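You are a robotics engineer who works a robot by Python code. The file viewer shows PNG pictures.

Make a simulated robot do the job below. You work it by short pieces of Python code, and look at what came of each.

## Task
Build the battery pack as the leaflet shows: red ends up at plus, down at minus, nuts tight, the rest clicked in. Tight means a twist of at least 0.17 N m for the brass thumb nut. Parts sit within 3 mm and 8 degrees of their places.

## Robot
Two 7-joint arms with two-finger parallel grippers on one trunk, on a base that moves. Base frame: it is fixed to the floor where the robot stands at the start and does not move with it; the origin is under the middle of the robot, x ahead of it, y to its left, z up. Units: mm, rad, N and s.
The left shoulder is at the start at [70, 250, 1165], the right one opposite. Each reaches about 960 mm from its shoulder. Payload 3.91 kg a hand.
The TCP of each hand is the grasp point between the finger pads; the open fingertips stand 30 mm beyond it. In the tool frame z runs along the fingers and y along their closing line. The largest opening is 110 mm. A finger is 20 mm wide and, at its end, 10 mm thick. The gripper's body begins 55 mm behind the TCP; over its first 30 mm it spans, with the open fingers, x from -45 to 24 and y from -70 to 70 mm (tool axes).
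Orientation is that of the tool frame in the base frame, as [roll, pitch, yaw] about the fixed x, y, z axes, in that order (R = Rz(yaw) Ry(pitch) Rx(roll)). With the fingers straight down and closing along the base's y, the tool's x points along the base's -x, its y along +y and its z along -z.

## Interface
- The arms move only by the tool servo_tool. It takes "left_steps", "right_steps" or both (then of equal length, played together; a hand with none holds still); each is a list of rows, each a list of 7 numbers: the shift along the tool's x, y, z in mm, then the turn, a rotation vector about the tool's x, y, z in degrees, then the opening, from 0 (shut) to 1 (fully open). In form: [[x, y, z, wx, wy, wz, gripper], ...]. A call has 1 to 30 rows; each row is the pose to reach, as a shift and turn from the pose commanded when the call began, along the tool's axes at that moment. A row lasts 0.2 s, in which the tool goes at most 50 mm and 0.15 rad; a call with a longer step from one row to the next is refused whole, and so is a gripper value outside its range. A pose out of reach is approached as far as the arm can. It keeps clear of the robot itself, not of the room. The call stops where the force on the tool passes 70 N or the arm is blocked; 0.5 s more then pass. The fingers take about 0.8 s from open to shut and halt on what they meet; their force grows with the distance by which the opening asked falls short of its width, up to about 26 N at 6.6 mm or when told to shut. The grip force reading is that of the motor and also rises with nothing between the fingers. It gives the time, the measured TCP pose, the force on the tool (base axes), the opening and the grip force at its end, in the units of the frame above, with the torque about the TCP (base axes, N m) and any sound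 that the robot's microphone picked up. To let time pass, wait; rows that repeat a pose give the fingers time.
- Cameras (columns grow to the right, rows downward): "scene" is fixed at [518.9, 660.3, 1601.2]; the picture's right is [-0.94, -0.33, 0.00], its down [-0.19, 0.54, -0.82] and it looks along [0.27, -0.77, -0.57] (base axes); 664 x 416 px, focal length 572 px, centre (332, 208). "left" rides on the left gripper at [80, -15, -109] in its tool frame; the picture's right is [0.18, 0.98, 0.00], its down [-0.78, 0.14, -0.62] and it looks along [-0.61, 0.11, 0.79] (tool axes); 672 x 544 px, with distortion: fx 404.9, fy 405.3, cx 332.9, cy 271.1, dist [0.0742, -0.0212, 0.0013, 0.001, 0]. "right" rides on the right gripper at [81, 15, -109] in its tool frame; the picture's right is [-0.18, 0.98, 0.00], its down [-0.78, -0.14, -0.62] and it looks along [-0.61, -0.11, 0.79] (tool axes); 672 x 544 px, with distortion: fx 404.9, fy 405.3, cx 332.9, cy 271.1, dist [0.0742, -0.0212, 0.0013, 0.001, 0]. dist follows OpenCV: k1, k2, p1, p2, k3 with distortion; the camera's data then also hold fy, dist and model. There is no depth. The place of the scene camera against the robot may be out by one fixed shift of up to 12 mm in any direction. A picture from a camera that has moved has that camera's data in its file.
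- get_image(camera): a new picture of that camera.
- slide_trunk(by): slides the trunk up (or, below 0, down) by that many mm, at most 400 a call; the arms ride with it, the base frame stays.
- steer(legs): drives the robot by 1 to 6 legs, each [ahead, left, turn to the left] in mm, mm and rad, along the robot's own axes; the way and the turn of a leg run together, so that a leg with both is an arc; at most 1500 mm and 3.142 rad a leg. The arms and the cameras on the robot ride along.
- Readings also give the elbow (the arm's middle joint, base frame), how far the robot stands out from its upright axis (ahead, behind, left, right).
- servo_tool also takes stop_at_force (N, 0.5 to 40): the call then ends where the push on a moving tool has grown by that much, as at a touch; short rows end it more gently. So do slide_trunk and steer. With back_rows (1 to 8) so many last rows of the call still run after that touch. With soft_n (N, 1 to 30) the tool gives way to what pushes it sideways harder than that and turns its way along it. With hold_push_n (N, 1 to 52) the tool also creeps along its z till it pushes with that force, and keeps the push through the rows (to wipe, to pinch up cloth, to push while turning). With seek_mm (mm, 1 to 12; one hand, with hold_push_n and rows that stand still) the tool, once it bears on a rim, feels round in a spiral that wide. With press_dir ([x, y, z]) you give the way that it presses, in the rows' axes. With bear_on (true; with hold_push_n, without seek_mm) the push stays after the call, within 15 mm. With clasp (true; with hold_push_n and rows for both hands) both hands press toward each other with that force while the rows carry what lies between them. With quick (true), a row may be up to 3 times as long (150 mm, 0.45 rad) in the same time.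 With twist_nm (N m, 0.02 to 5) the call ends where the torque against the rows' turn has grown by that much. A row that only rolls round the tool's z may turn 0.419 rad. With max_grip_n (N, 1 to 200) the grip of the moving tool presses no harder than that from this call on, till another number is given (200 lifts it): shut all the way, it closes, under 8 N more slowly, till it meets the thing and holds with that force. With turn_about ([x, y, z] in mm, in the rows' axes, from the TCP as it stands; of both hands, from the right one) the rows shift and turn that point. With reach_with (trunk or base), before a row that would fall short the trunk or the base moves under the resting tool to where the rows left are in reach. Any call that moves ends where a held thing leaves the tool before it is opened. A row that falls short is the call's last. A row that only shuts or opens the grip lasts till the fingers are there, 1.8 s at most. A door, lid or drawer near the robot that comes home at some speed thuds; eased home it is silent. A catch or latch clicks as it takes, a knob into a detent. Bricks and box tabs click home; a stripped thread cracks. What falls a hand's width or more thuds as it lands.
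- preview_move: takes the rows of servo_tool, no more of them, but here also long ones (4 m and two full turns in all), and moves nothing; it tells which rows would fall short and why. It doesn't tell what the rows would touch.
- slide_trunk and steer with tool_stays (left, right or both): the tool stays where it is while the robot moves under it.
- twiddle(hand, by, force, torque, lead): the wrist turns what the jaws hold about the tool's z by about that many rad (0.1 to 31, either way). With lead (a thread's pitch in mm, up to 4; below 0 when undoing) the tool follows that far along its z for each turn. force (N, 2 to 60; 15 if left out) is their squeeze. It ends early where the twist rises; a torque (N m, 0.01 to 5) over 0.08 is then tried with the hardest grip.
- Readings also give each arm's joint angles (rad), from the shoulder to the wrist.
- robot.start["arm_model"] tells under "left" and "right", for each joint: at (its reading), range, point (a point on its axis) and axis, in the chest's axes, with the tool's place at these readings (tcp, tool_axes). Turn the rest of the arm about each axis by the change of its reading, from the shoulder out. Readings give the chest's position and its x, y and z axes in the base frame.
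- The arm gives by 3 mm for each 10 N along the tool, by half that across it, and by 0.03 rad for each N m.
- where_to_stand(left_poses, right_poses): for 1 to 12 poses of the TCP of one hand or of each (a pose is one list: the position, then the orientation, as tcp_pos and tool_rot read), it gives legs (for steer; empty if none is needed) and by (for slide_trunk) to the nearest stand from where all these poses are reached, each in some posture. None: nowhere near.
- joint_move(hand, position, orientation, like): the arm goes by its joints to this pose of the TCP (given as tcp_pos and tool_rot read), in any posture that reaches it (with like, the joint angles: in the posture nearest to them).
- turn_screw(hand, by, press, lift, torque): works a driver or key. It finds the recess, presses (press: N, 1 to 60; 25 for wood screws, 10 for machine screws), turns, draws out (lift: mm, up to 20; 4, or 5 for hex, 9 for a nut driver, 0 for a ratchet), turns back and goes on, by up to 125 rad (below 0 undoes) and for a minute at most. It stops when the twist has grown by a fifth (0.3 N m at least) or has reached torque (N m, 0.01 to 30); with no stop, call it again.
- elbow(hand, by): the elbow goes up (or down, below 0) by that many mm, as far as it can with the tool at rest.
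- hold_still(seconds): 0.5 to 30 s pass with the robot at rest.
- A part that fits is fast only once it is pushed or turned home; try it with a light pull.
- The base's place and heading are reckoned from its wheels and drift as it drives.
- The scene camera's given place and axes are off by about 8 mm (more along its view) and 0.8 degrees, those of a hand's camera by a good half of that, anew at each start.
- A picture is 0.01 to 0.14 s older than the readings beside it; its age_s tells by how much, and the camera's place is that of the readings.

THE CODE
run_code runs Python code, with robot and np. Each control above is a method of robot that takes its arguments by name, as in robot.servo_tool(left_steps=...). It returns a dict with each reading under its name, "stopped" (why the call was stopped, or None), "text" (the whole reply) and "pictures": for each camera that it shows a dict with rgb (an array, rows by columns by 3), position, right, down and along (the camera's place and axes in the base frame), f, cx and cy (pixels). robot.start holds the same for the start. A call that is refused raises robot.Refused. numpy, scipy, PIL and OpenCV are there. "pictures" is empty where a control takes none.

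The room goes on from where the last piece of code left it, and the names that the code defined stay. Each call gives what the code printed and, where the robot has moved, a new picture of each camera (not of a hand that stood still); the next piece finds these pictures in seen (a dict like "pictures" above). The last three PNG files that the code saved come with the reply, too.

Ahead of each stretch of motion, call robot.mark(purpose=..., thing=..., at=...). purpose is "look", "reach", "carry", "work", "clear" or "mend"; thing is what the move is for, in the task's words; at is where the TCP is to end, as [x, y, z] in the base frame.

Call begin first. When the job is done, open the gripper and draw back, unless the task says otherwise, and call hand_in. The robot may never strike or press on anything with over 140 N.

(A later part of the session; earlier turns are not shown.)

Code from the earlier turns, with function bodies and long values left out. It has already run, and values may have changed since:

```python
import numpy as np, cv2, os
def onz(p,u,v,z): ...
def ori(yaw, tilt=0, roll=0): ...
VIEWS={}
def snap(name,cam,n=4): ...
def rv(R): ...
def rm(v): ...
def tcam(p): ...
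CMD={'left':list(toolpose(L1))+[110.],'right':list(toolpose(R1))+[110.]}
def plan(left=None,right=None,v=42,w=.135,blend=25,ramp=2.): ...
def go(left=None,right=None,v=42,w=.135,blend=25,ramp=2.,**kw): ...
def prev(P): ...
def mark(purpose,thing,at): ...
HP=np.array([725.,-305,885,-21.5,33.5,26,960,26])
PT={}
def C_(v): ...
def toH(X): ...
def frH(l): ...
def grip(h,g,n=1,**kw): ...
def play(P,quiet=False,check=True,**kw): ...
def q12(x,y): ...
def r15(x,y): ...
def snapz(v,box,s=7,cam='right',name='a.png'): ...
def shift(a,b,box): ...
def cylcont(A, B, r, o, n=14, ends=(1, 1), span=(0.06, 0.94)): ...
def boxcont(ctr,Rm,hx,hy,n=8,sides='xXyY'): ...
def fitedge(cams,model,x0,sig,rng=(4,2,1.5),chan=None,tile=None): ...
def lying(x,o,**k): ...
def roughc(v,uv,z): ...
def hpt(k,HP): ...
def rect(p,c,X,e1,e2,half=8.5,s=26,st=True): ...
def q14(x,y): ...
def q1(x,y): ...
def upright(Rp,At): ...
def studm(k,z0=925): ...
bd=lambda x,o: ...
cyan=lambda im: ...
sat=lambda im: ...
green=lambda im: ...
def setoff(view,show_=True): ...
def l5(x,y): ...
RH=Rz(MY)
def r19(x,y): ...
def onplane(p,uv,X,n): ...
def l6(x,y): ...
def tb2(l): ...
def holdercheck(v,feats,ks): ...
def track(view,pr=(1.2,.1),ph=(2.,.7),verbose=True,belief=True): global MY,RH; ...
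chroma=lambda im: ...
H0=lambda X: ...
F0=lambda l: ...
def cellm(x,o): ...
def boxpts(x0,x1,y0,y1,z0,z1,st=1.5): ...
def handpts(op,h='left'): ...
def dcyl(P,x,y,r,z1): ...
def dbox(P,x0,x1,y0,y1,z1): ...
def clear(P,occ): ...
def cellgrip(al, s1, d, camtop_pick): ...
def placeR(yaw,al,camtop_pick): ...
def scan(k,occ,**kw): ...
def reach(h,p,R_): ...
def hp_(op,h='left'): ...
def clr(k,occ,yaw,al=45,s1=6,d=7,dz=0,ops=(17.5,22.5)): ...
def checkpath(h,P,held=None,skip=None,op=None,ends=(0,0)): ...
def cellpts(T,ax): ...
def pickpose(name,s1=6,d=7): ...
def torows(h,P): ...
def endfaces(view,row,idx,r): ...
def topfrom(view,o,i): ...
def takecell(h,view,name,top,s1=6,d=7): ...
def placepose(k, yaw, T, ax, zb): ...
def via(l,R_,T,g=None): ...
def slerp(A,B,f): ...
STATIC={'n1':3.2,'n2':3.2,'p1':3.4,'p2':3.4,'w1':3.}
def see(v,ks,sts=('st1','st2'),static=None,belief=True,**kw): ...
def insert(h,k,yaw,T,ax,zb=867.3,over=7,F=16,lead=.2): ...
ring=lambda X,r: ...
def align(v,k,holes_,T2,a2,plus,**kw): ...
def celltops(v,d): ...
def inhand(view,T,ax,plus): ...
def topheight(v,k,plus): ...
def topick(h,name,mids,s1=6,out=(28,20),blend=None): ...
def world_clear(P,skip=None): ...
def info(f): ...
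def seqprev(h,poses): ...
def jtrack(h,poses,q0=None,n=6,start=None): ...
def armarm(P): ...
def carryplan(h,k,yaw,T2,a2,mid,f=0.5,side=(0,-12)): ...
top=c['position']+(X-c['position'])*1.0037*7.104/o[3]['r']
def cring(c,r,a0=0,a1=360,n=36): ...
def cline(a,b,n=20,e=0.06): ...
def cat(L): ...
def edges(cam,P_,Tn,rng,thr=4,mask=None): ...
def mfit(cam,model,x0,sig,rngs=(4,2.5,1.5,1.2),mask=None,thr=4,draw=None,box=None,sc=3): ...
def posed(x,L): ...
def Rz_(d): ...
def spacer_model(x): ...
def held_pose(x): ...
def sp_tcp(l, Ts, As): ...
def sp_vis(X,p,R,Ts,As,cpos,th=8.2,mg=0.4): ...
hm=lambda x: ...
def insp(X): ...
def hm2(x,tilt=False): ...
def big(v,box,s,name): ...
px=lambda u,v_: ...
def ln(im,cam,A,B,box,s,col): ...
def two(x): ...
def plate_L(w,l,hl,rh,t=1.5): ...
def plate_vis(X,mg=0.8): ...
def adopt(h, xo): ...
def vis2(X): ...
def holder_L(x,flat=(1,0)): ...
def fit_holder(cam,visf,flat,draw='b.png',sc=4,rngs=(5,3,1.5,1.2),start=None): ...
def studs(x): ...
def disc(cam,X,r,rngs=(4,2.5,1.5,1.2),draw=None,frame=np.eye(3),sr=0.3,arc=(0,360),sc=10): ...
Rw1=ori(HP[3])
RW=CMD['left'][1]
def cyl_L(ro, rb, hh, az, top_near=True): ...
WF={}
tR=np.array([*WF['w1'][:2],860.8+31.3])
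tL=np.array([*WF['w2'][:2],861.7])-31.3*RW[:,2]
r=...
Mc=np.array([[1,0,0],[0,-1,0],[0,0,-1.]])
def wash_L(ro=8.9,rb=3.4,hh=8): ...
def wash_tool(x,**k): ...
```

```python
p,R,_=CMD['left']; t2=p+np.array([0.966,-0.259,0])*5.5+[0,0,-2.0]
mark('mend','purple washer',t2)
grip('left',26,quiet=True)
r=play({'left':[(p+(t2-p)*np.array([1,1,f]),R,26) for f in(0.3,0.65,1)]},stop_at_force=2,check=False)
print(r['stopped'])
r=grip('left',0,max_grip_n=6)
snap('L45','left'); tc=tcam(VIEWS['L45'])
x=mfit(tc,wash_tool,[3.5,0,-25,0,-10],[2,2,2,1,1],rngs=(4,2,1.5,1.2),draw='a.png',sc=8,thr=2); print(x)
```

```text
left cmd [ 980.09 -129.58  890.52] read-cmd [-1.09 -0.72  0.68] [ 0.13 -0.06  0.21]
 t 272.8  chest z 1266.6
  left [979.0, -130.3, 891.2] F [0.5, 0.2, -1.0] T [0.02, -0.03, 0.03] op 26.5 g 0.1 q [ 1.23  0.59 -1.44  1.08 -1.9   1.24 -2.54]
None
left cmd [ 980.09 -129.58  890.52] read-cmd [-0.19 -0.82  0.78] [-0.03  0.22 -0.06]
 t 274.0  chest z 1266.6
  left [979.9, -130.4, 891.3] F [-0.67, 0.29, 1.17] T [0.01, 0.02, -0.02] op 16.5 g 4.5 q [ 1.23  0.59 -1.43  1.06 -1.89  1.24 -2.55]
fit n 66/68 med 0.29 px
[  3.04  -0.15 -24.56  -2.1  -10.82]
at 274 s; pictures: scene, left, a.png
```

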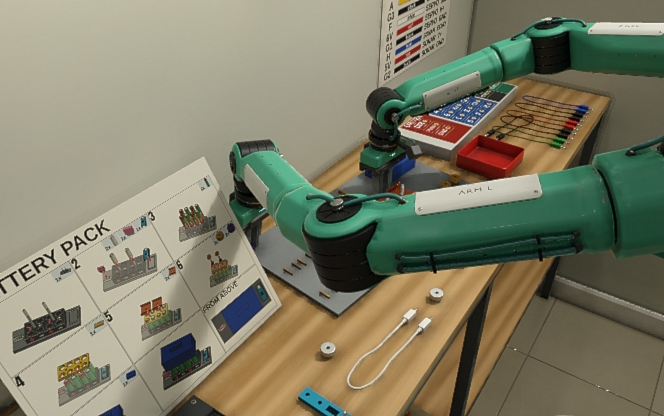

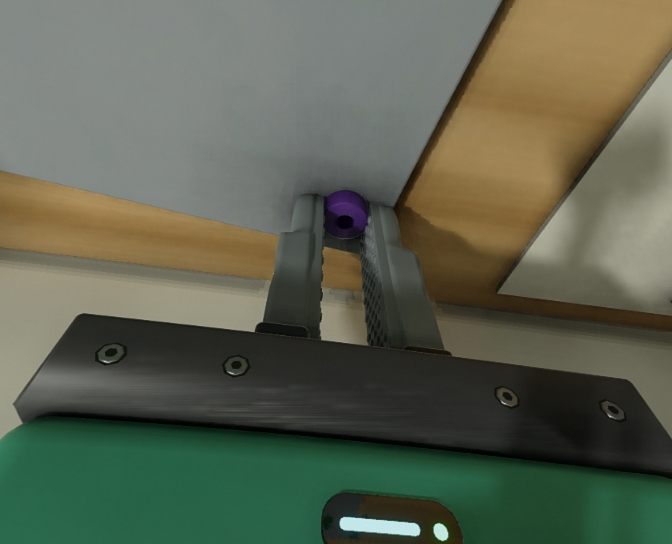

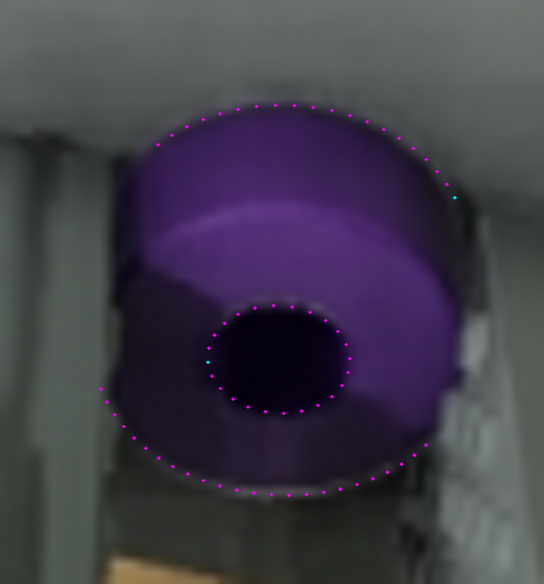

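```python
xwL=np.array([3.04,-0.15,-24.56,0,-10.3]); xwR=np.array([0.5,0.1,-24.35,0,0])
def wpose(x): return Mc@np.array(x[:3]), Mc@rm(np.radians([x[3],x[4],0]))
def w_tcp(l,x,yaw=0):   # part frame: X toward the camera side, i.e. holder -x' for yaw 0
    T_,A_=wpose(x); R=RH@Rz_(180+yaw)@A_.T; return frH(l)-R@T_,R
pR,RR=w_tcp((0,-26,969.7),xwR); pL,RL=w_tcp((55,190,985),xwL)
print(np.degrees(rv(RR@CMD['right'][1].T)),np.degrees(rv(RL@CMD['left'][1].T)))
p0,R0_,_=CMD['right']; pl,Rl,_=CMD['left']
Rw=[(p0+[0,0,50],R0_,0),(w_tcp((55,-58,980),xwR)[0],RR,0),(w_tcp((8,-30,982),xwR)[0],RR,0),(pR,RR,0)]
Lw=[(pl+[-5,-5,40],Rl,0),(pl+[-60,-20,105],slerp(Rl,RL,0.5),0),(pL,RL,0)]
P=plan(left=Lw,right=Rw,blend=20)
checkpath('left',{'left':P['left']},op=18); checkpath('right',{'right':P['right']},op=18); armarm(P); prev(P)
mark('carry','purple washer',pR); r=play(P,max_grip_n=10)
snap('R52','right'); snap('L46','left')
big('R52',(280,150,400,270),6,'a.png')
```

```text
[ 0.  0. -0.] [-0.09 -0.28 -6.84]
7 rows; close: {('hand', 'mat'): (5.3, 1)} leaflet to arm axis 83 q [ 1.33  0.79 -1.41  1.68 -1.88  1.46 -2.3 ] 0.0
7 rows; close: {('hand', 'holder'): (8.7, 7), ('hand', 'mat'): (7.8, 1)} leaflet to arm axis 367 q [ 1.51  0.2  -1.7   1.49 -1.62  1.42 -1.81] 0.0
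arm-arm (88, 6)
every row is in reach
left cmd [ 850.92 -143.7  1009.71] read-cmd [-1.72  0.1   1.09] [0.07 0.08 0.27]
right cmd [ 721.36 -324.2   994.05] read-cmd [ 0.24 -0.3  -0.05] [0.35 0.17 0.15]
 t 276.0  chest z 1267.8
  left [849.2, -143.6, 1010.8] F [0.7, 1.1, 0.2] T [0.0, 0.02, 0.02] op 16.2 g 10.0 q [ 1.33  0.8  -1.41  1.69 -1.87  1.46 -2.29]
  right [721.6, -324.5, 994.0] F [0.2, 1.0, 0.0] T [0.01, -0.02, 0.0] op 17.2 g 10.3 q [ 1.52  0.2  -1.71  1.5  -1.61  1.42 -1.81]
at 276 s; pictures: scene, right, left, a.png
```

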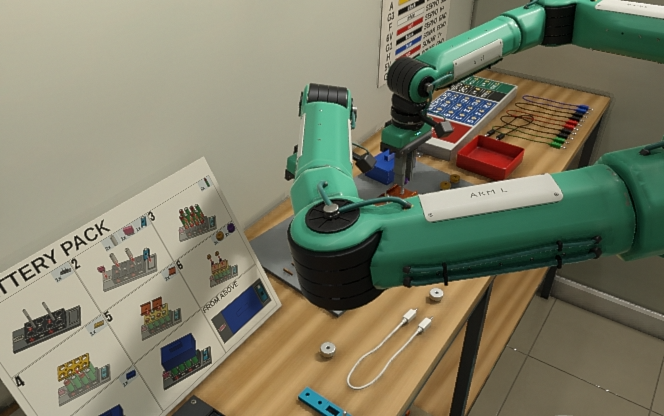

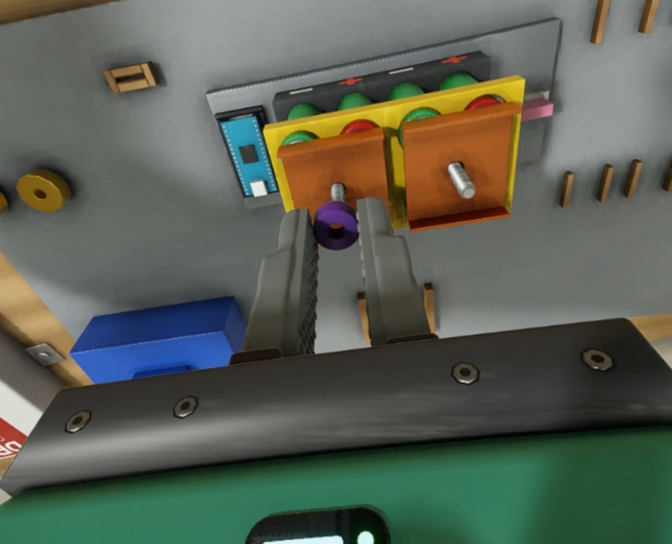

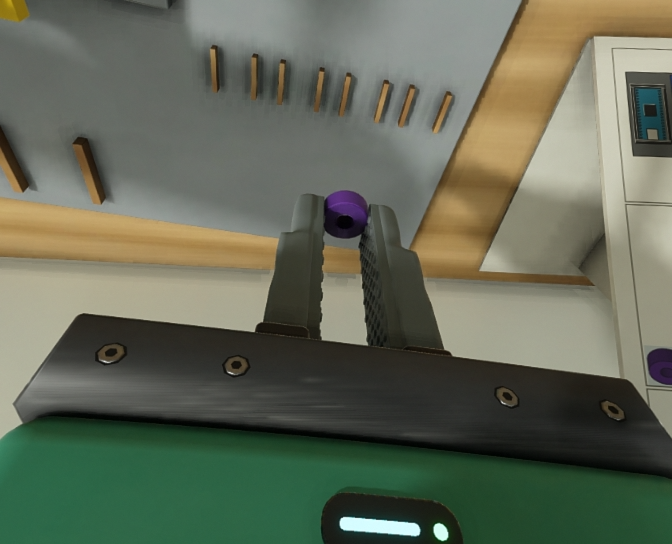

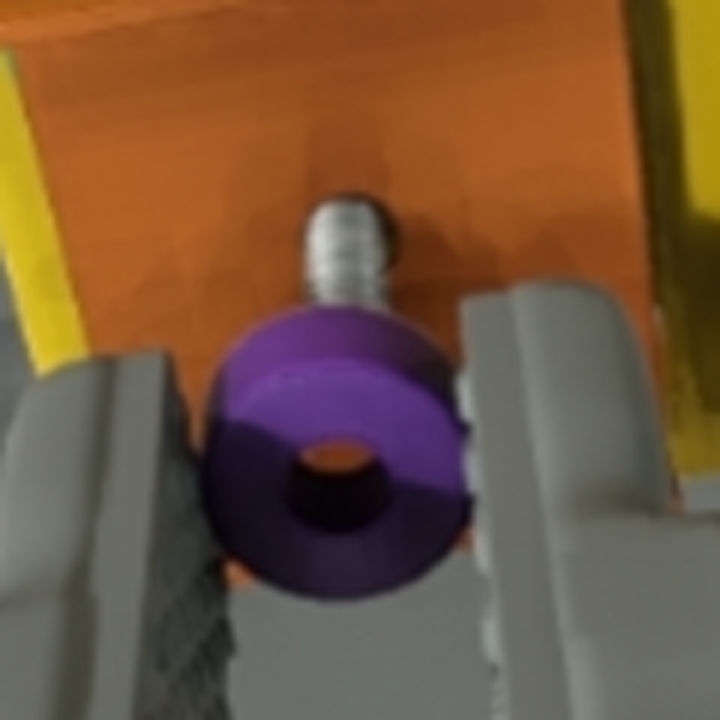

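```python
def sil(cl,b,z0,z1,r=2.95,n=12):
    d=np.array([cl[0],cl[1]-b]); D_=np.linalg.norm(d); a=np.arctan2(d[1],d[0]); t=np.arccos(r/D_)
    return [cline((r*np.cos(a+s*t),b+r*np.sin(a+s*t),z0),(r*np.cos(a+s*t),b+r*np.sin(a+s*t),z1),n,0.0) for s in(-1,1)]
def occl(h,v,part,op):
    # visibility of world points against fingers and a held cylinder part=(T,A,r,height)
    tc=tcam(VIEWS[v]); pv,Rv,_=CMD[h]; cl=tc['position']
    def f(X):
        Xt=(np.array(X)-pv)@Rv; vis=np.ones(len(Xt),bool)
        for s in np.linspace(0.15,0.995,260):
            q=cl+(Xt-cl)*s; ay=np.abs(q[:,1])-op/2
            vis&=~((np.abs(q[:,0])<11.3)&(q[:,2]<31.5)&(ay>-1.2)&(ay<np.where(q[:,2]>1.5,11.2,16)))
            vis&=~((q[:,2]<-53)&(q[:,0]<26)&(q[:,0]>-45)&(np.abs(q[:,1])<66))
            if part is not None:
                l=(q-part[0])@part[1]; vis&=~((np.hypot(l[:,0],l[:,1])<part[2]+0.9)&(l[:,2]<0.9)&(l[:,2]>-part[3]-0.9))
        return vis
    return f
def fit_stack(h,v,part,op,tips=(26,-26),shanks={26:(37,54),-26:(37,54)},draw='b.png',sc=3,rngs=(5,3,2,1.2),extra=None):
    cam=C_(v); setoff(v); cl=toH(cam['position'])-[0,0,900]; visf=occl(h,v,part,op)
    def L(x):
        A=[cring((0,b,56.7),2.0,n=24) for b in tips]
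        for b,(z0,z1) in shanks.items(): A+=sil(cl,b,z0,z1,x[9])
        S=[cline((-30,s*53.9,0),(30,s*53.9,0),14) for s in(-1,1)]+[cline((-30,-53.9,-7.2),(-30,53.9,-7.2),30)]
        A.append(posed(np.r_[x[6],x[7],26.0,x[8],0,0],S))
        A+=[cline((-35,-92,-41.5),(-35,92,-41.5),20),cline((-30,-54,-32.7),(-30,54,-32.7),16)]
        if extra: A+=extra(x)
        return posed(x[:6],A)
    x0=np.array([HP[0],HP[1],900,HP[3],0,0,0.4,0,0,2.95]); x=x0
    for it in range(2):
        vis=visf(L(x)[0]); g=lambda x: tuple(a[vis] for a in L(x))
        x=mfit(cam,g,np.r_[x[:4],x0[4:]],[3,3,3,1,0.15,0.15,0.3,0.3,0.3,0.1],rngs=rngs if it==0 else (1.5,1.2),draw=draw,sc=sc)
    print(x); return x
def studs_in(h,x,T_,A_,z=56.7):
    pv,Rv,_=CMD[h]; R=Rz_(x[3])@rm(np.radians([x[4],x[5],0])); return np.array([((x[:3]+R@np.array([0,b,z])-pv)@Rv-T_)@A_ for b in(26,-26)])
tc=tcam(VIEWS['R52'])
for ro in(8.9,9.0):
    x=mfit(tc,lambda x:wash_tool(x,ro=ro),xwR,[2,2,2,0.5,0.5],rngs=(3,2,1.5,1.2),draw='a.png',sc=8); print(x)
T_,A_=wpose(x)
xo=fit_stack('right','R52',(T_,A_,9,8),17.3); print(studs_in('right',xo,T_,A_))
```

```text
fit n 67/68 med 0.23 px
[ -0.05   0.22 -25.5    0.    -0.19]
fit n 67/68 med 0.21 px
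[ -0.74   0.33 -26.65   0.    -0.18]
moved belief right [-0.19 -0.15  0.35] [0.27 0.24 0.11]
fit n 131/145 med 0.11 px
fit n 132/144 med 0.12 px
[ 731.64 -299.63  900.41  -21.84    0.1    -0.74    0.38    0.51   -0.13    2.9 ]
[[  0.61 -52.97 -10.75]
 [  0.71  -0.97 -10.69]]
at 276 s; pictures: a.png, b.png
```

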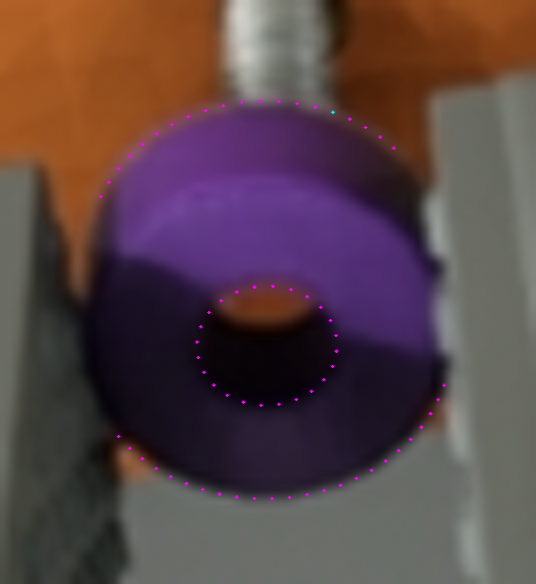

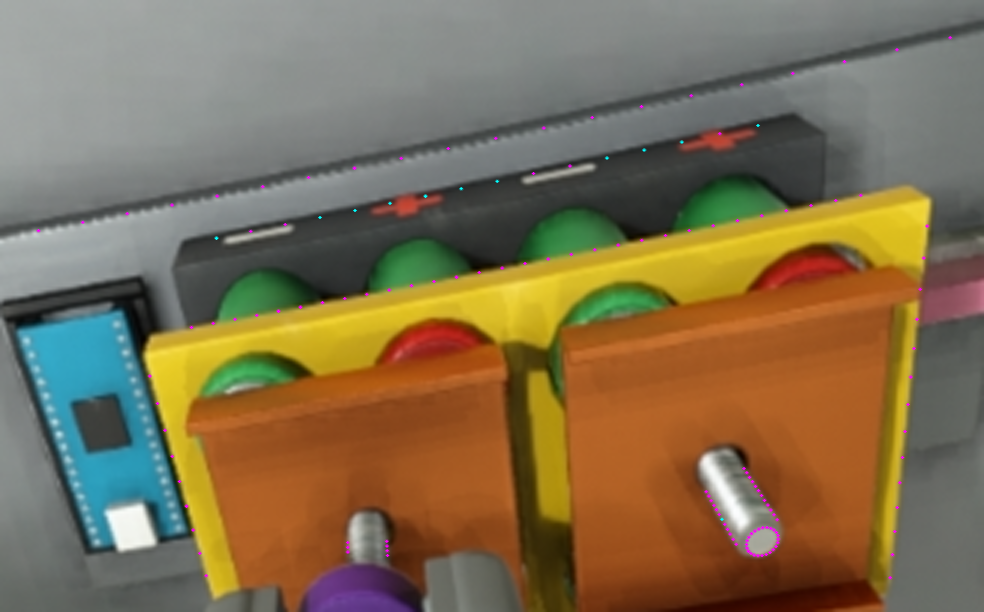

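```python
def fit_stack(h,v,part,op,tips=(26,-26),shanks={26:(37,54),-26:(37,54)},draw='b.png',sc=3,rngs=(5,3,2,1.2),extra=None,base=True):
    cam=C_(v); setoff(v); cl=toH(cam['position'])-[0,0,900]; visf=occl(h,v,part,op)
    def L(x):
        A=[cring((0,b,56.7),2.0,n=24) for b in tips]
        for b,(z0,z1) in shanks.items(): A+=sil(cl,b,z0,z1,x[9])
        S=[cline((-30,s*53.9,0),(30,s*53.9,0),14) for s in(-1,1)]+[cline((-30,-53.9,-x[10]),(-30,53.9,-x[10]),30)]
        A.append(posed(np.r_[x[6],x[7],26.0,x[8],0,0],S))
        if base: A+=[cline((-30,-54,-32.7),(-30,54,-32.7),16)]
        if extra: A+=extra(x)
        return posed(x[:6],A)
    x0=np.array([HP[0],HP[1],900,HP[3],0,0,0.4,0,0,2.92,7.2]); x=x0
    for it in range(2):
        vis=visf(L(x)[0]); g=lambda x: tuple(a[vis] for a in L(x))
        x=mfit(cam,g,np.r_[x[:4],x0[4:]],[3,3,3,1,0.15,0.15,0.3,0.3,0.3,0.1,0.5],rngs=rngs if it==0 else (1.5,1.2),draw=draw,sc=sc)
    print(x); return x
xwR=np.array([-0.05,0.22,-25.5,0,0]); T_,A_=wpose(xwR)
for base in(False,True):
    xo=fit_stack('right','R52',(T_,A_,9,8),17.3,base=base); print(studs_in('right',xo,T_,A_))
```

```text
moved belief right [0. 0. 0.] [0. 0. 0.]
fit n 105/109 med 0.10 px
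fit n 107/108 med 0.11 px
[ 731.01 -299.41  900.37  -21.78    0.08   -0.01    0.67    0.55   -0.16    2.88    7.05]
[[ -0.07 -52.84 -11.95]
 [ -0.02  -0.84 -11.87]]
moved belief right [0. 0. 0.] [0. 0. 0.]
fit n 122/125 med 0.10 px
fit n 123/125 med 0.11 px
[ 731.11 -299.44  900.36  -21.85    0.08   -0.14    0.63    0.55   -0.1     2.88    7.06]
[[ -0.08 -52.85 -11.95]
 [  0.03  -0.85 -11.88]]
at 276 s; pictures: b.png
```

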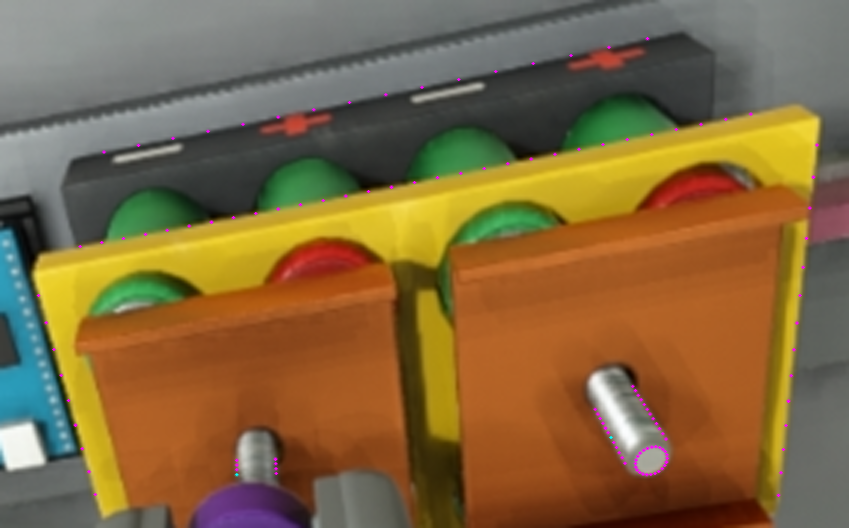

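```python
def adopt6(h,xo):
    Rf=Rz_(xo[3])@rm(np.radians([xo[4],xo[5],0])); p,R,g=CMD[h]; l=Rf.T@(p-np.array(xo[:3]))+[0,0,900]
    CMD[h][0]=frH(l); CMD[h][1]=RH@Rf.T@R
adopt6('right',xo); p,R,_=CMD['right']; print(toH(p+R@T_))
L=[(0,-26,z) for z in (967.5,966.3,965.2,964.1,963,961.5,959.5,956,951,946.5,944,942.5,941.3,940.3,939.3)]
P={'right':[(*w_tcp(l,xwR),0) for l in L]}
mark('carry','purple washer',P['right'][-1][0]); r=play(P,stop_at_force=3,check=False)
p,R,_=CMD['right']; print(r['stopped'],toH(p+R@T_))
snap('R53','right'); big('R53',(280,150,400,290),6,'a.png')
```

```text
[  0.12 -26.87 968.58]
right cmd [ 720.89 -323.89  966.3 ] read-cmd [0.91 0.99 0.  ] [-0.1  -0.33  0.32]
 t 279.9 STOP chest z 1267.7
  right [721.8, -322.9, 966.3] F [0.2, 0.1, 0.2] T [0.01, 0.01, -0.01] op 17.2 g 9.3 q [ 1.48  0.19 -1.74  1.48 -1.65  1.38 -1.8 ]
  > stopped in row 15 (right hand): the force on the tool changed by as much as was asked
stopped in row 15 (right hand): the force on the tool changed by as much as was asked; the commanded pose now lies on the row's line, as far along as the tool got [  0.  -26.  940.8]
at 280 s; pictures: scene, right, a.png
```

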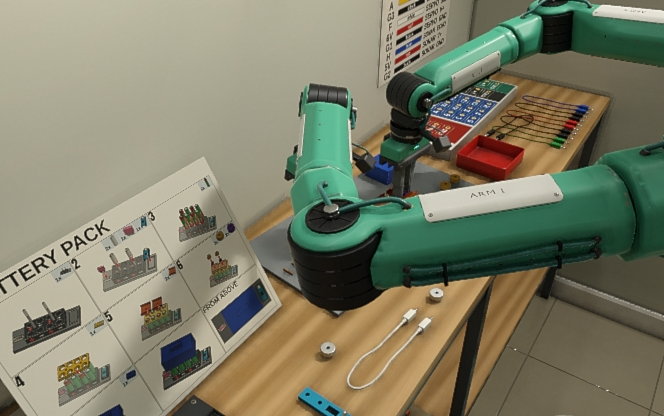

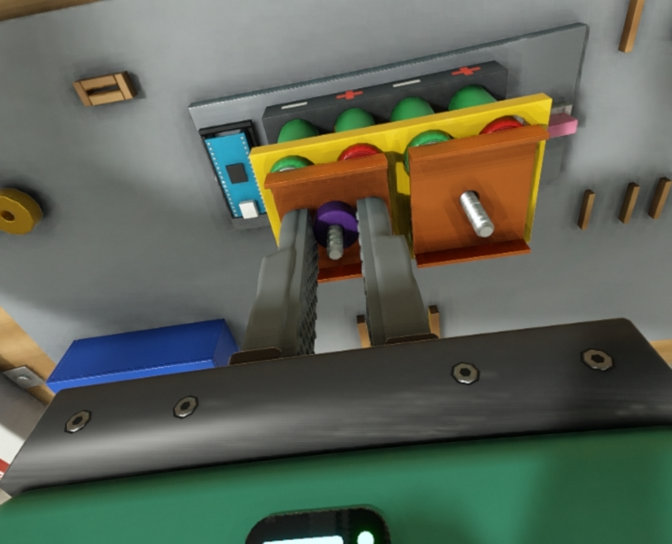

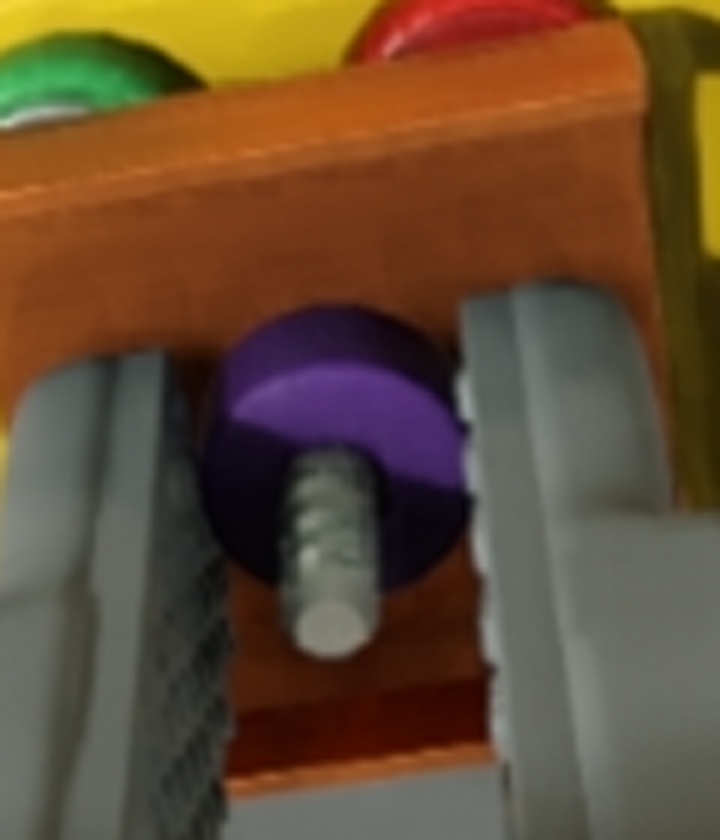

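```python
def gon(rf,z,ks=range(12),n=4):
    rc=rf/np.cos(np.radians(15)); V=lambda k:(rc*np.cos(np.radians(30*k-15)),rc*np.sin(np.radians(30*k-15)),z)
    return [cline(V(k),V(k+1),n,0.2) for k in ks]
def nut_L(rf,rb,hh,az):
    far=[k for k in range(12) if np.cos(np.radians(30*k-az))<-0.05]; near=[k for k in range(12) if np.cos(np.radians(30*k-az))>0.35]
    return gon(rf,0,far)+gon(rf,-hh,near)+[cring((0,0,0),rb,n=24)]
NF={}
for v,k in(('R46','n2'),('R27','n1'),('R27','n2'),('R3','n1'),('R3','n2')):
    cam=C_(v); q=PT[k]; d=cam['position']-q; az=np.degrees(np.arctan2(d[1],d[0])); best=[]
    for y0 in(-31.7,-21.7,-11.7):
        x=mfit(cam,lambda x:posed(np.r_[x[:2],872.5,x[2],0,0],nut_L(x[3],x[4],x[5],az-y0)),[q[0],q[1],y0,12.2,3.2,9],[2,2,20,1,1,2],rngs=(4,3,2,1.5,1.2),draw='%s.png'%v if k=='n2' or v=='R3' else None,sc=8); print(v,k,x)
```

```text
fit n 62/64 med 0.06 px
R46 n2 [ 653.83 -493.53  -37.82   11.96    3.28    9.37]
fit n 64/64 med 0.21 px
R46 n2 [ 653.83 -493.56  -17.96   12.01    3.28    9.47]
fit n 63/64 med 0.07 px
R46 n2 [ 653.83 -493.54   -7.55   11.94    3.28    9.44]
fit n 66/68 med 0.05 px
R27 n1 [ 639.8  -532.15  -37.65   12.02    3.24    8.38]
fit n 64/64 med 0.13 px
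R27 n1 [ 639.79 -532.15  -24.97   12.1     3.24    0.2 ]
fit n 64/64 med 0.05 px
R27 n1 [ 639.79 -532.16   -7.09   12.03    3.24    0.23]
fit n 67/68 med 0.07 px
R27 n2 [ 655.4  -493.11  -37.42   12.      3.21    8.56]
fit n 64/64 med 0.13 px
R27 n2 [ 655.39 -493.13  -20.77   12.06    3.21    8.55]
fit n 64/64 med 0.07 px
R27 n2 [ 655.38 -493.14   -7.77   12.06    3.21    8.37]
fit n 56/68 med 0.12 px
R3 n1 [ 639.73 -532.03  -37.38   12.03    3.13    8.96]
fit n 55/64 med 0.12 px
R3 n1 [ 639.76 -532.05  -23.44   12.01    3.13    9.12]
fit n 55/64 med 0.12 px
R3 n1 [ 639.72 -532.03   -7.3    12.01    3.13    8.99]
fit n 58/68 med 0.38 px
R3 n2 [ 655.62 -492.73  -34.63   11.48    2.8     9.44]
fit n 58/64 med 0.41 px
R3 n2 [ 655.66 -492.78  -36.41   11.44    2.83    9.6 ]
fit n 54/64 med 0.26 px
R3 n2 [ 655.52 -492.86   -2.04   11.68    2.84    9.31]
at 280 s; pictures: R46.png, R27.png, R3.png
```

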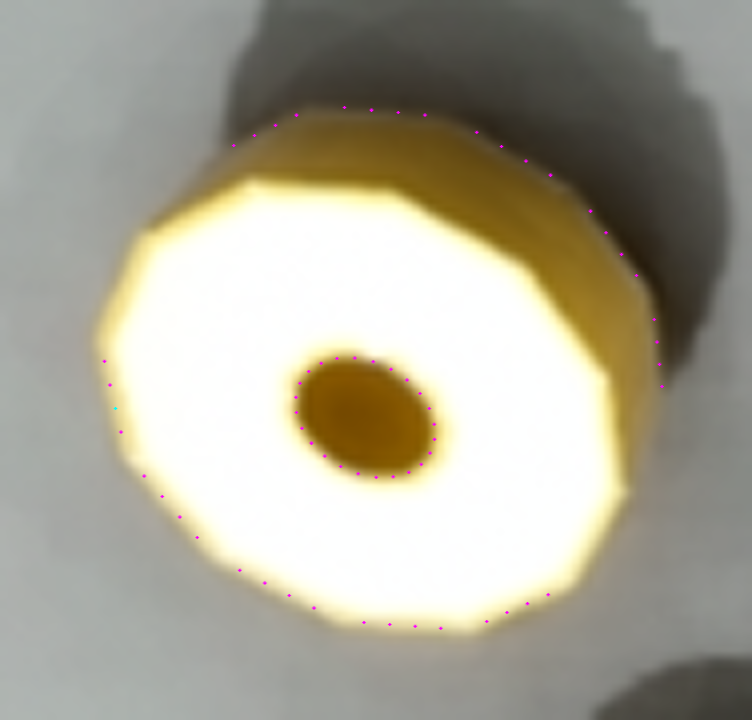

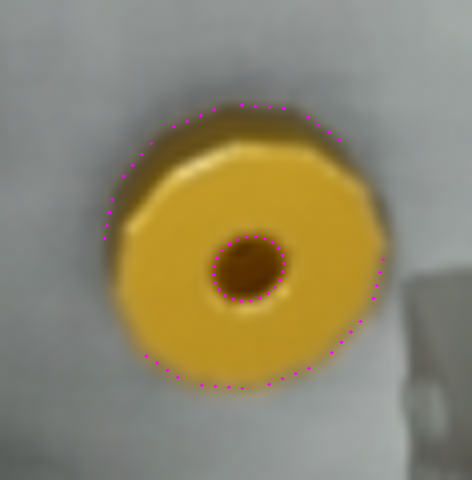

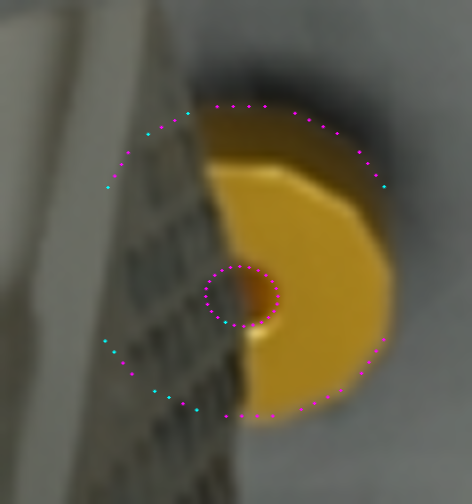

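```python
p,R,_=CMD['right']; Rn=ori(22.7)
mark('clear','purple washer',p+[0,0,30]); grip('right',27,quiet=True)
hovN=np.array([PT['n2'][0]-0.5,PT['n2'][1],872.5+10+31.3])
pL,RL=w_tcp((0,26,970),xwL)
Rw=[(p+[0,0,36],R,27),(frH((0,-120,1000)),slerp(R,Rn,0.55),34),(hovN+[0,0,40],Rn,35),(hovN,Rn,35)]
Lw=[(w_tcp((40,150,985),xwL)[0],RL,0),(w_tcp((4,40,983),xwL)[0],RL,0),(pL,RL,0)]
PR=plan(right=Rw,blend=20); PL=plan(left=Lw,blend=20); n=len(PR['right']); print(n,len(PL['left']))
k=max(0,n+1-len(PL['left'])); P={'left':[tuple(CMD['left'])]*k+list(PL['left'])}; P['right']=list(PR['right'])+[PR['right'][-1]]*(len(P['left'])-n)
checkpath('left',{'left':P['left']},op=18); checkpath('right',{'right':P['right']}); armarm(P); prev(P)
```

```text
10 7
11 rows; close: {('hand', 'holder'): (8.8, 11)} leaflet to arm axis 160 q [ 1.31  0.52 -1.46  1.79 -1.97  1.54 -1.93] 0.0
11 rows; close: {('hand', 'holder'): (7.2, 2)} leaflet to arm axis 364 q [ 1.44  0.59 -1.81  1.68 -1.72  1.27 -2.76] 0.0
arm-arm (88, 0)
every row is in reach
at 281 s; pictures: scene, right
```

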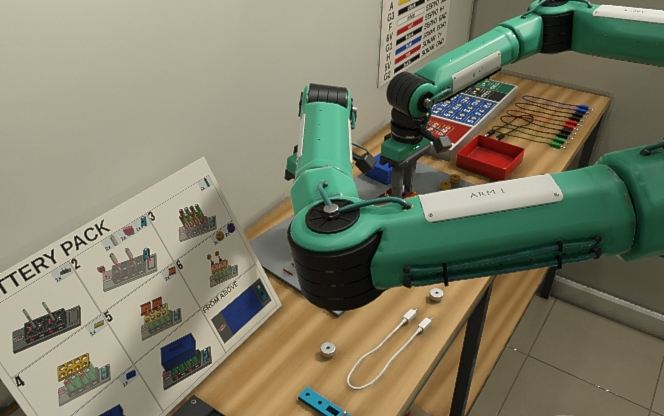

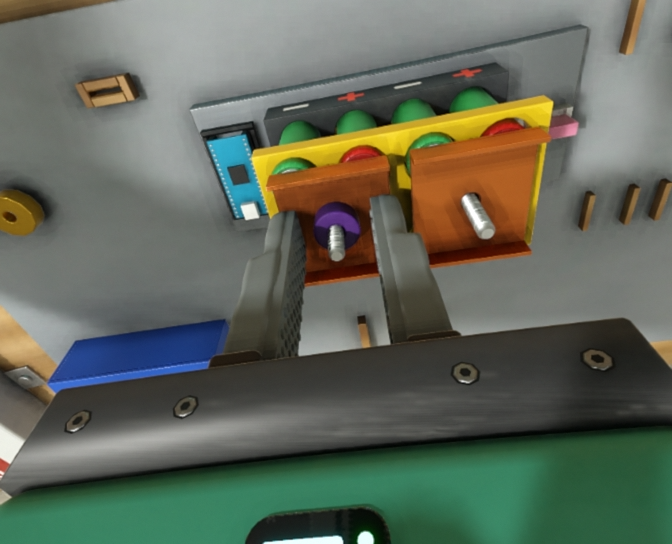

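```python
mark('carry','purple washer',pL); r=play(P)
snap('L47','left'); snap('R54','right')
tc=tcam(VIEWS['L47'])
x=mfit(tc,wash_tool,xwL,[2,2,2,0.7,1],rngs=(3,2,1.5,1.2),draw='a.png',sc=8); print(x)
T_,A_=wpose(x)
xo=fit_stack('left','L47',(T_,A_,9,8),16.3,shanks={26:(37,54),-26:(44,54)}); print(studs_in('left',xo,T_,A_))
```

```text
left cmd [ 738.85 -275.46  994.71] read-cmd [-0.25 -0.44  0.79] [0.17 0.04 0.29]
right cmd [ 654.77 -493.07  913.8 ] read-cmd [ 1.13 -0.23  0.7 ] [ 0.08 -0.09  0.2 ]
 t 283.9  chest z 1266.9
  left [738.6, -275.9, 995.5] F [0.4, 0.4, 0.5] T [-0.02, 0.02, 0.0] op 16.2 g 9.7 q [ 1.31  0.53 -1.46  1.8  -1.96  1.54 -1.92]
  right [655.9, -493.3, 914.5] F [-0.5, -1.0, -0.4] T [0.0, -0.01, 0.0] op 34.3 g 0.1 q [ 1.43  0.59 -1.8   1.69 -1.74  1.28 -2.75]
fit n 67/68 med 0.17 px
[  2.33  -0.31 -25.65   0.19 -10.56]
moved belief left [-0.2   0.05  0.83] [0.16 0.08 0.25]
fit n 135/138 med 0.10 px
fit n 133/135 med 0.10 px
[ 732.28 -298.92  899.87  -21.82    0.08   -0.17    0.69    0.39   -0.06    2.85    6.94]
[[ -0.51  -1.36 -13.26]
 [ -0.32  50.64 -13.4 ]]
at 284 s; pictures: scene, right, left, a.png, b.png
```

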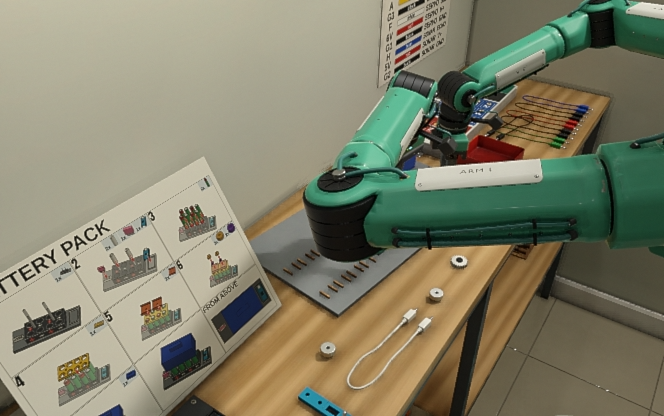

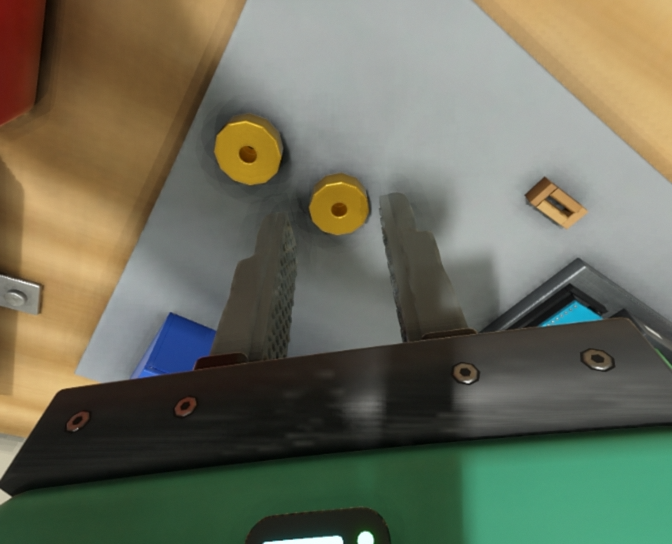

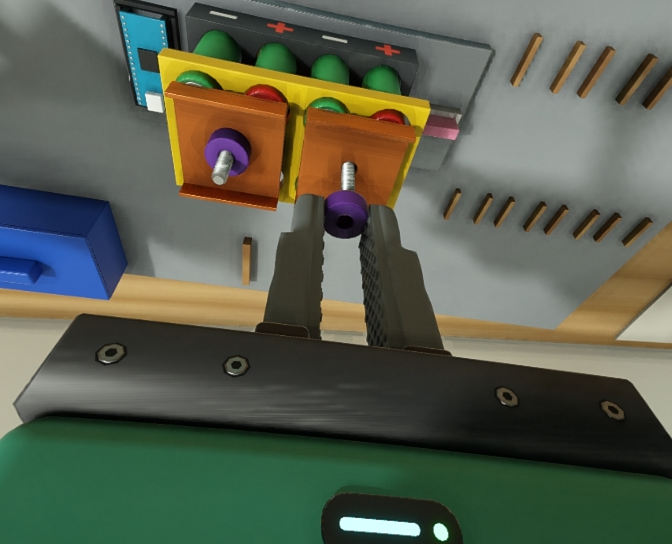

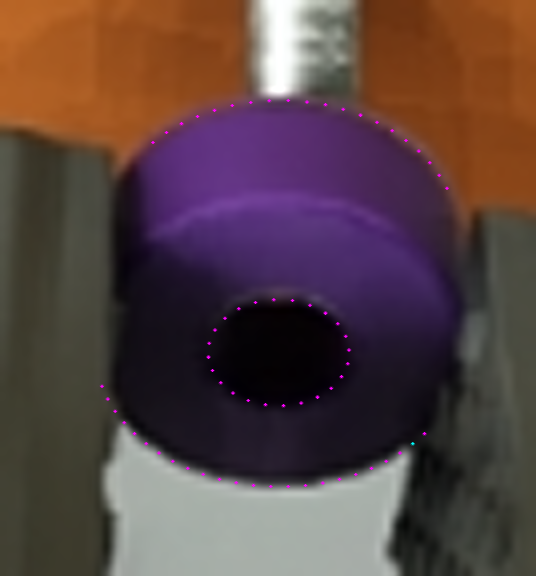

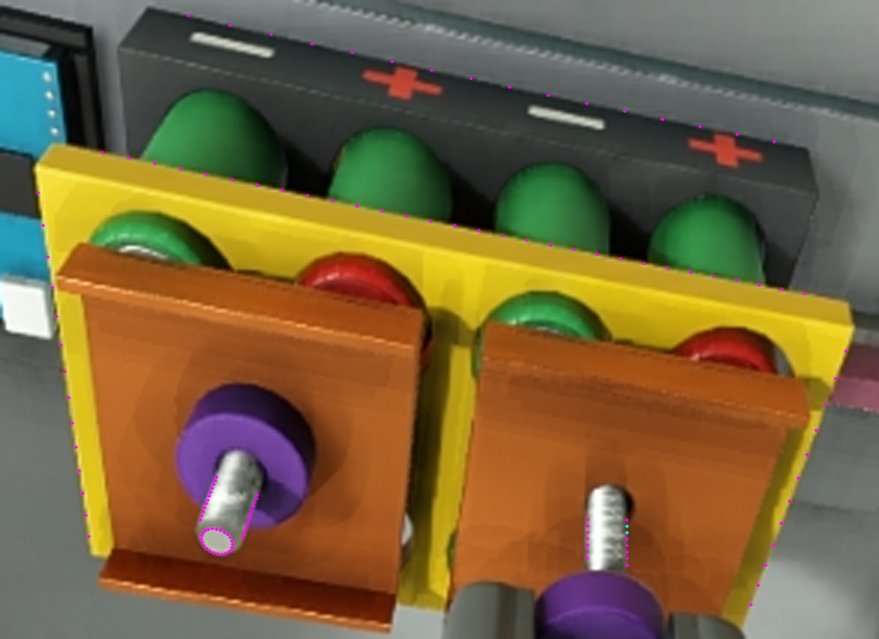

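```python
xwL=np.array([2.33,-0.31,-25.65,0,-10.4]); T_,A_=wpose(xwL)
adopt6('left',xo); p,R,_=CMD['left']; print(toH(p+R@T_))
cam=C_('R54'); NF={}
def nut2(x):
    out=[]
    for i,k in enumerate(('n2','n1')):
        q=PT[k]+np.r_[x[:3]]; d=cam['position']-q; az=np.degrees(np.arctan2(d[1],d[0]))
        out.append(posed(np.r_[q,x[3+i],0,0],nut_L(x[5],x[6],x[7],az+7.4)))
    return cat(out)
xn=mfit(cam,nut2,[0,0,0,-7.4,-7.4,12,3.25,9.3],[3,3,2,3,3,0.3,0.3,1],rngs=(5,3,2,1.2),draw='a.png',sc=5); print(xn)
setoff('R54'); top=PT['n2']+xn[:3]; Rn=ori(xn[3]+30); tN=top+[0,0,-9+31.3]
L=[(0,26,z) for z in (968.3,967,965.7,964.4,963,961.5,959.5,956,951,946.5,944,942.5,941.3,940.3,939.3)]
P={'left':[(*w_tcp(l,xwL),0) for l in L]}
p0=CMD['right'][0]; zs=np.linspace(p0[2],tN[2],8)[1:]
P['right']=[(np.r_[tN[:2],z],Rn,35) for z in zs]; P['right']+=[P['right'][-1]]*(len(L)-len(zs))
mark('carry','purple washer',P['left'][-1][0]); r=play(P,stop_at_force=3,check=False)
p,R,_=CMD['left']; print(r['stopped'],toH(p+R@T_))
snap('L48','left'); big('L48',(280,150,400,290),6,'b.png')
```

```text
[ -0.38  24.67 969.97]
Traceback (most recent call last):
  File "code178", line 11, in <module>
    xn=mfit(cam,nut2,[0,0,0,-7.4,-7.4,12,3.25,9.3],[3,3,2,3,3,0.3,0.3,1],rngs=(5,3,2,1.2),draw='a.png',sc=5); print(xn)
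  File "code138", line 27, in mfit
    s=least_squares(f,x,loss='soft_l1',f_scale=0.8); x=s.x
  File "code138", line 26, in <lambda>
    f=lambda x_: np.r_[((proj(cam,model(x_)[0])-E)*n).sum(1)[ok]/0.5,(x_-x0)/sig]
                         ~~~~~~~~~~~~~~~~~~~~~~^~
ValueError: operands could not be broadcast together with shapes (128,2) (136,2)
at 284 s; pictures: none, as the robot has not moved
```

```python
AZ={k:np.degrees(np.arctan2(*(cam['position']-PT[k])[[1,0]])) for k in('n1','n2')}
def nut2(x): return cat([posed(np.r_[PT[k]+x[:3],x[3+i],0,0],nut_L(x[5],x[6],x[7],AZ[k]+7.4)) for i,k in enumerate(('n2','n1'))])
xn=mfit(cam,nut2,[0,0,0,-7.4,-7.4,12,3.25,9.3],[3,3,2,3,3,0.3,0.3,1],rngs=(5,3,2,1.2),draw='a.png',sc=5); print(xn)
assert np.abs(xn[:3]).max()<3.5 and abs(xn[5]-12)<0.3
setoff('R54'); top=PT['n2']+xn[:3]; Rn=ori(xn[3]+30); tN=top+[0,0,-9+31.3]
L=[(0,26,z) for z in (968.3,967,965.7,964.4,963,961.5,959.5,956,951,946.5,944,942.5,941.3,940.3,939.3)]
P={'left':[(*w_tcp(l,xwL),0) for l in L]}
p0=CMD['right'][0]; zs=np.linspace(p0[2],tN[2],8)[1:]
P['right']=[(np.r_[tN[:2],z],Rn,35) for z in zs]; P['right']+=[P['right'][-1]]*(len(L)-len(zs))
mark('carry','purple washer',P['left'][-1][0]); r=play(P,stop_at_force=3,check=False)
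p,R,_=CMD['left']; print(r['stopped'],toH(p+R@T_))
snap('L48','left'); big('L48',(280,150,400,290),6,'b.png')
```

```text
fit n 130/136 med 0.08 px
[ 0.67  0.97 -1.16 -6.5  -7.14 12.16  3.32  8.28]
moved belief right [ 1.18 -0.24  0.03] [ 0.07 -0.17  0.11]
left cmd [ 737.92 -275.26  987.1 ] read-cmd [1.18 1.36 0.  ] [-0.06 -0.56  0.41]
right cmd [ 655.94 -492.09  896.7 ] read-cmd [-1.04  0.59  0.  ] [ 0.01 -0.12 -0.04]
 t 285.9 STOP chest z 1265.0
  left [739.1, -273.9, 987.1] F [2.1, 0.2, -1.5] T [0.0, -0.07, 0.0] op 16.2 g 9.5 q [ 1.3   0.54 -1.47  1.81 -1.98  1.52 -1.92]
  right [654.9, -491.5, 896.7] F [-0.4, 0.3, -0.1] T [0.01, 0.01, -0.01] op 34.3 g 0.1 q [ 1.42  0.58 -1.83  1.68 -1.74  1.25 -2.75]
  > stopped in row 8 (left hand): the force on the tool changed by as much as was asked
stopped in row 8 (left hand): the force on the tool changed by as much as was asked; the commanded pose now lies on the row's line, as far along as the tool got [ -0.    26.   961.45]
at 286 s; pictures: scene, right, left, a.png, b.png
```

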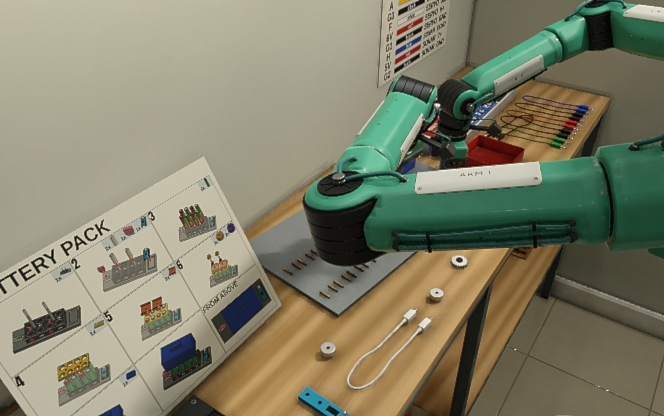

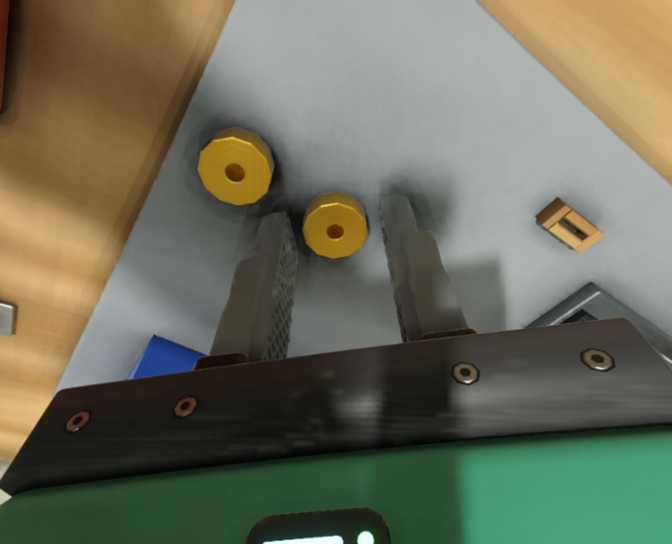

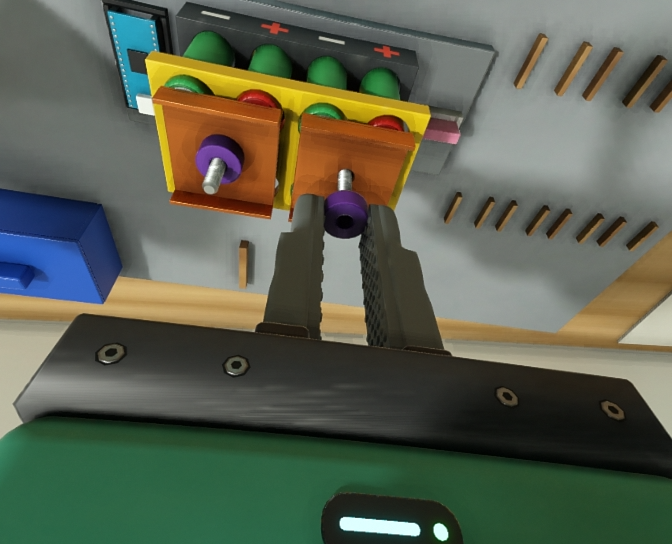

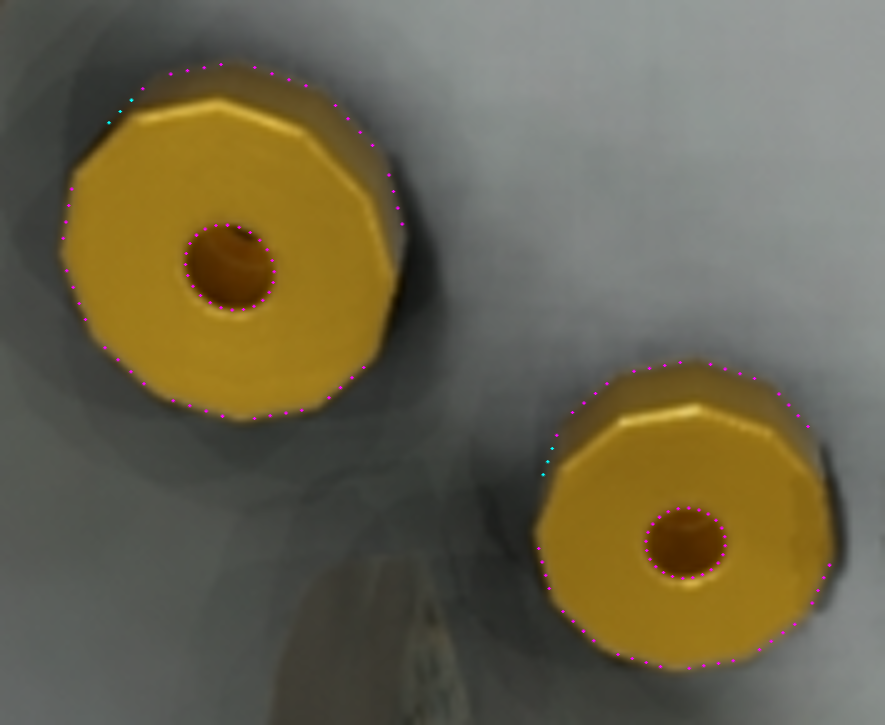

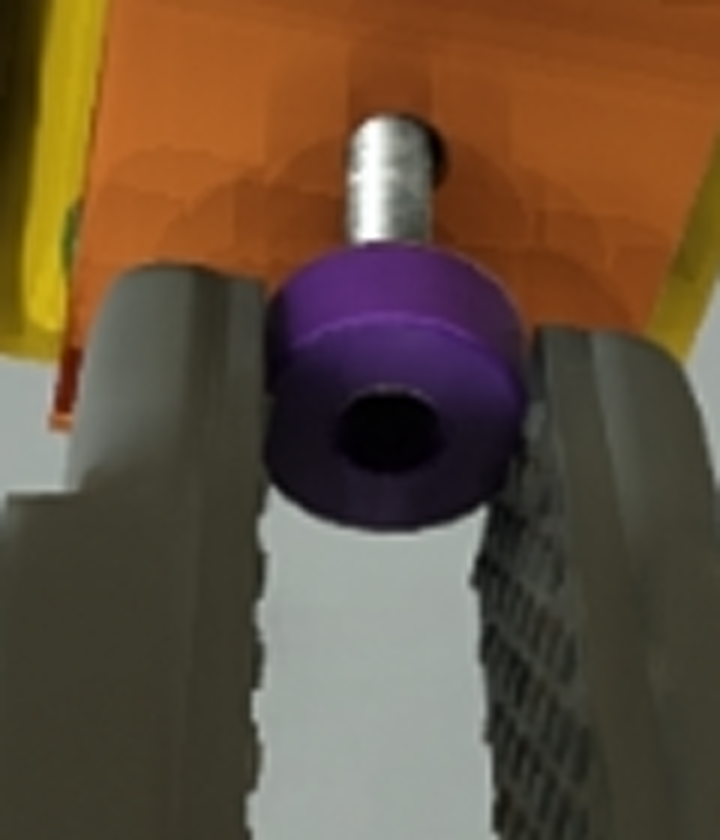

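```python
tc=tcam(VIEWS['L48'])
x=mfit(tc,wash_tool,xwL,[2,2,2,0.7,1],rngs=(3,2,1.5,1.2),draw='a.png',sc=8); print(x)
keep=[CMD['left'][0].copy(),CMD['left'][1].copy()]
xo=fit_stack('left','L48',(T_,A_,9,8),16.3,shanks={26:(37,50),-26:(44,54)}); print(studs_in('left',xo,T_,A_), studs_in('left',xo,T_,A_,40))
```

```text
fit n 68/68 med 0.21 px
[  2.37  -0.27 -25.57   0.11 -10.63]
moved belief left [ 1.07  0.88 -0.27] [-0.1  -0.53  0.34]
fit n 127/128 med 0.10 px
fit n 126/127 med 0.10 px
[ 731.44 -299.2   899.09  -21.74    0.05   -0.17    0.65    0.4    -0.07    2.89    6.93]
[[ 0.6   0.27 -5.39]
 [ 0.82 52.27 -5.34]] [[  0.71   0.28 -22.09]
 [  0.92  52.28 -22.04]]
at 286 s; pictures: a.png, b.png
```

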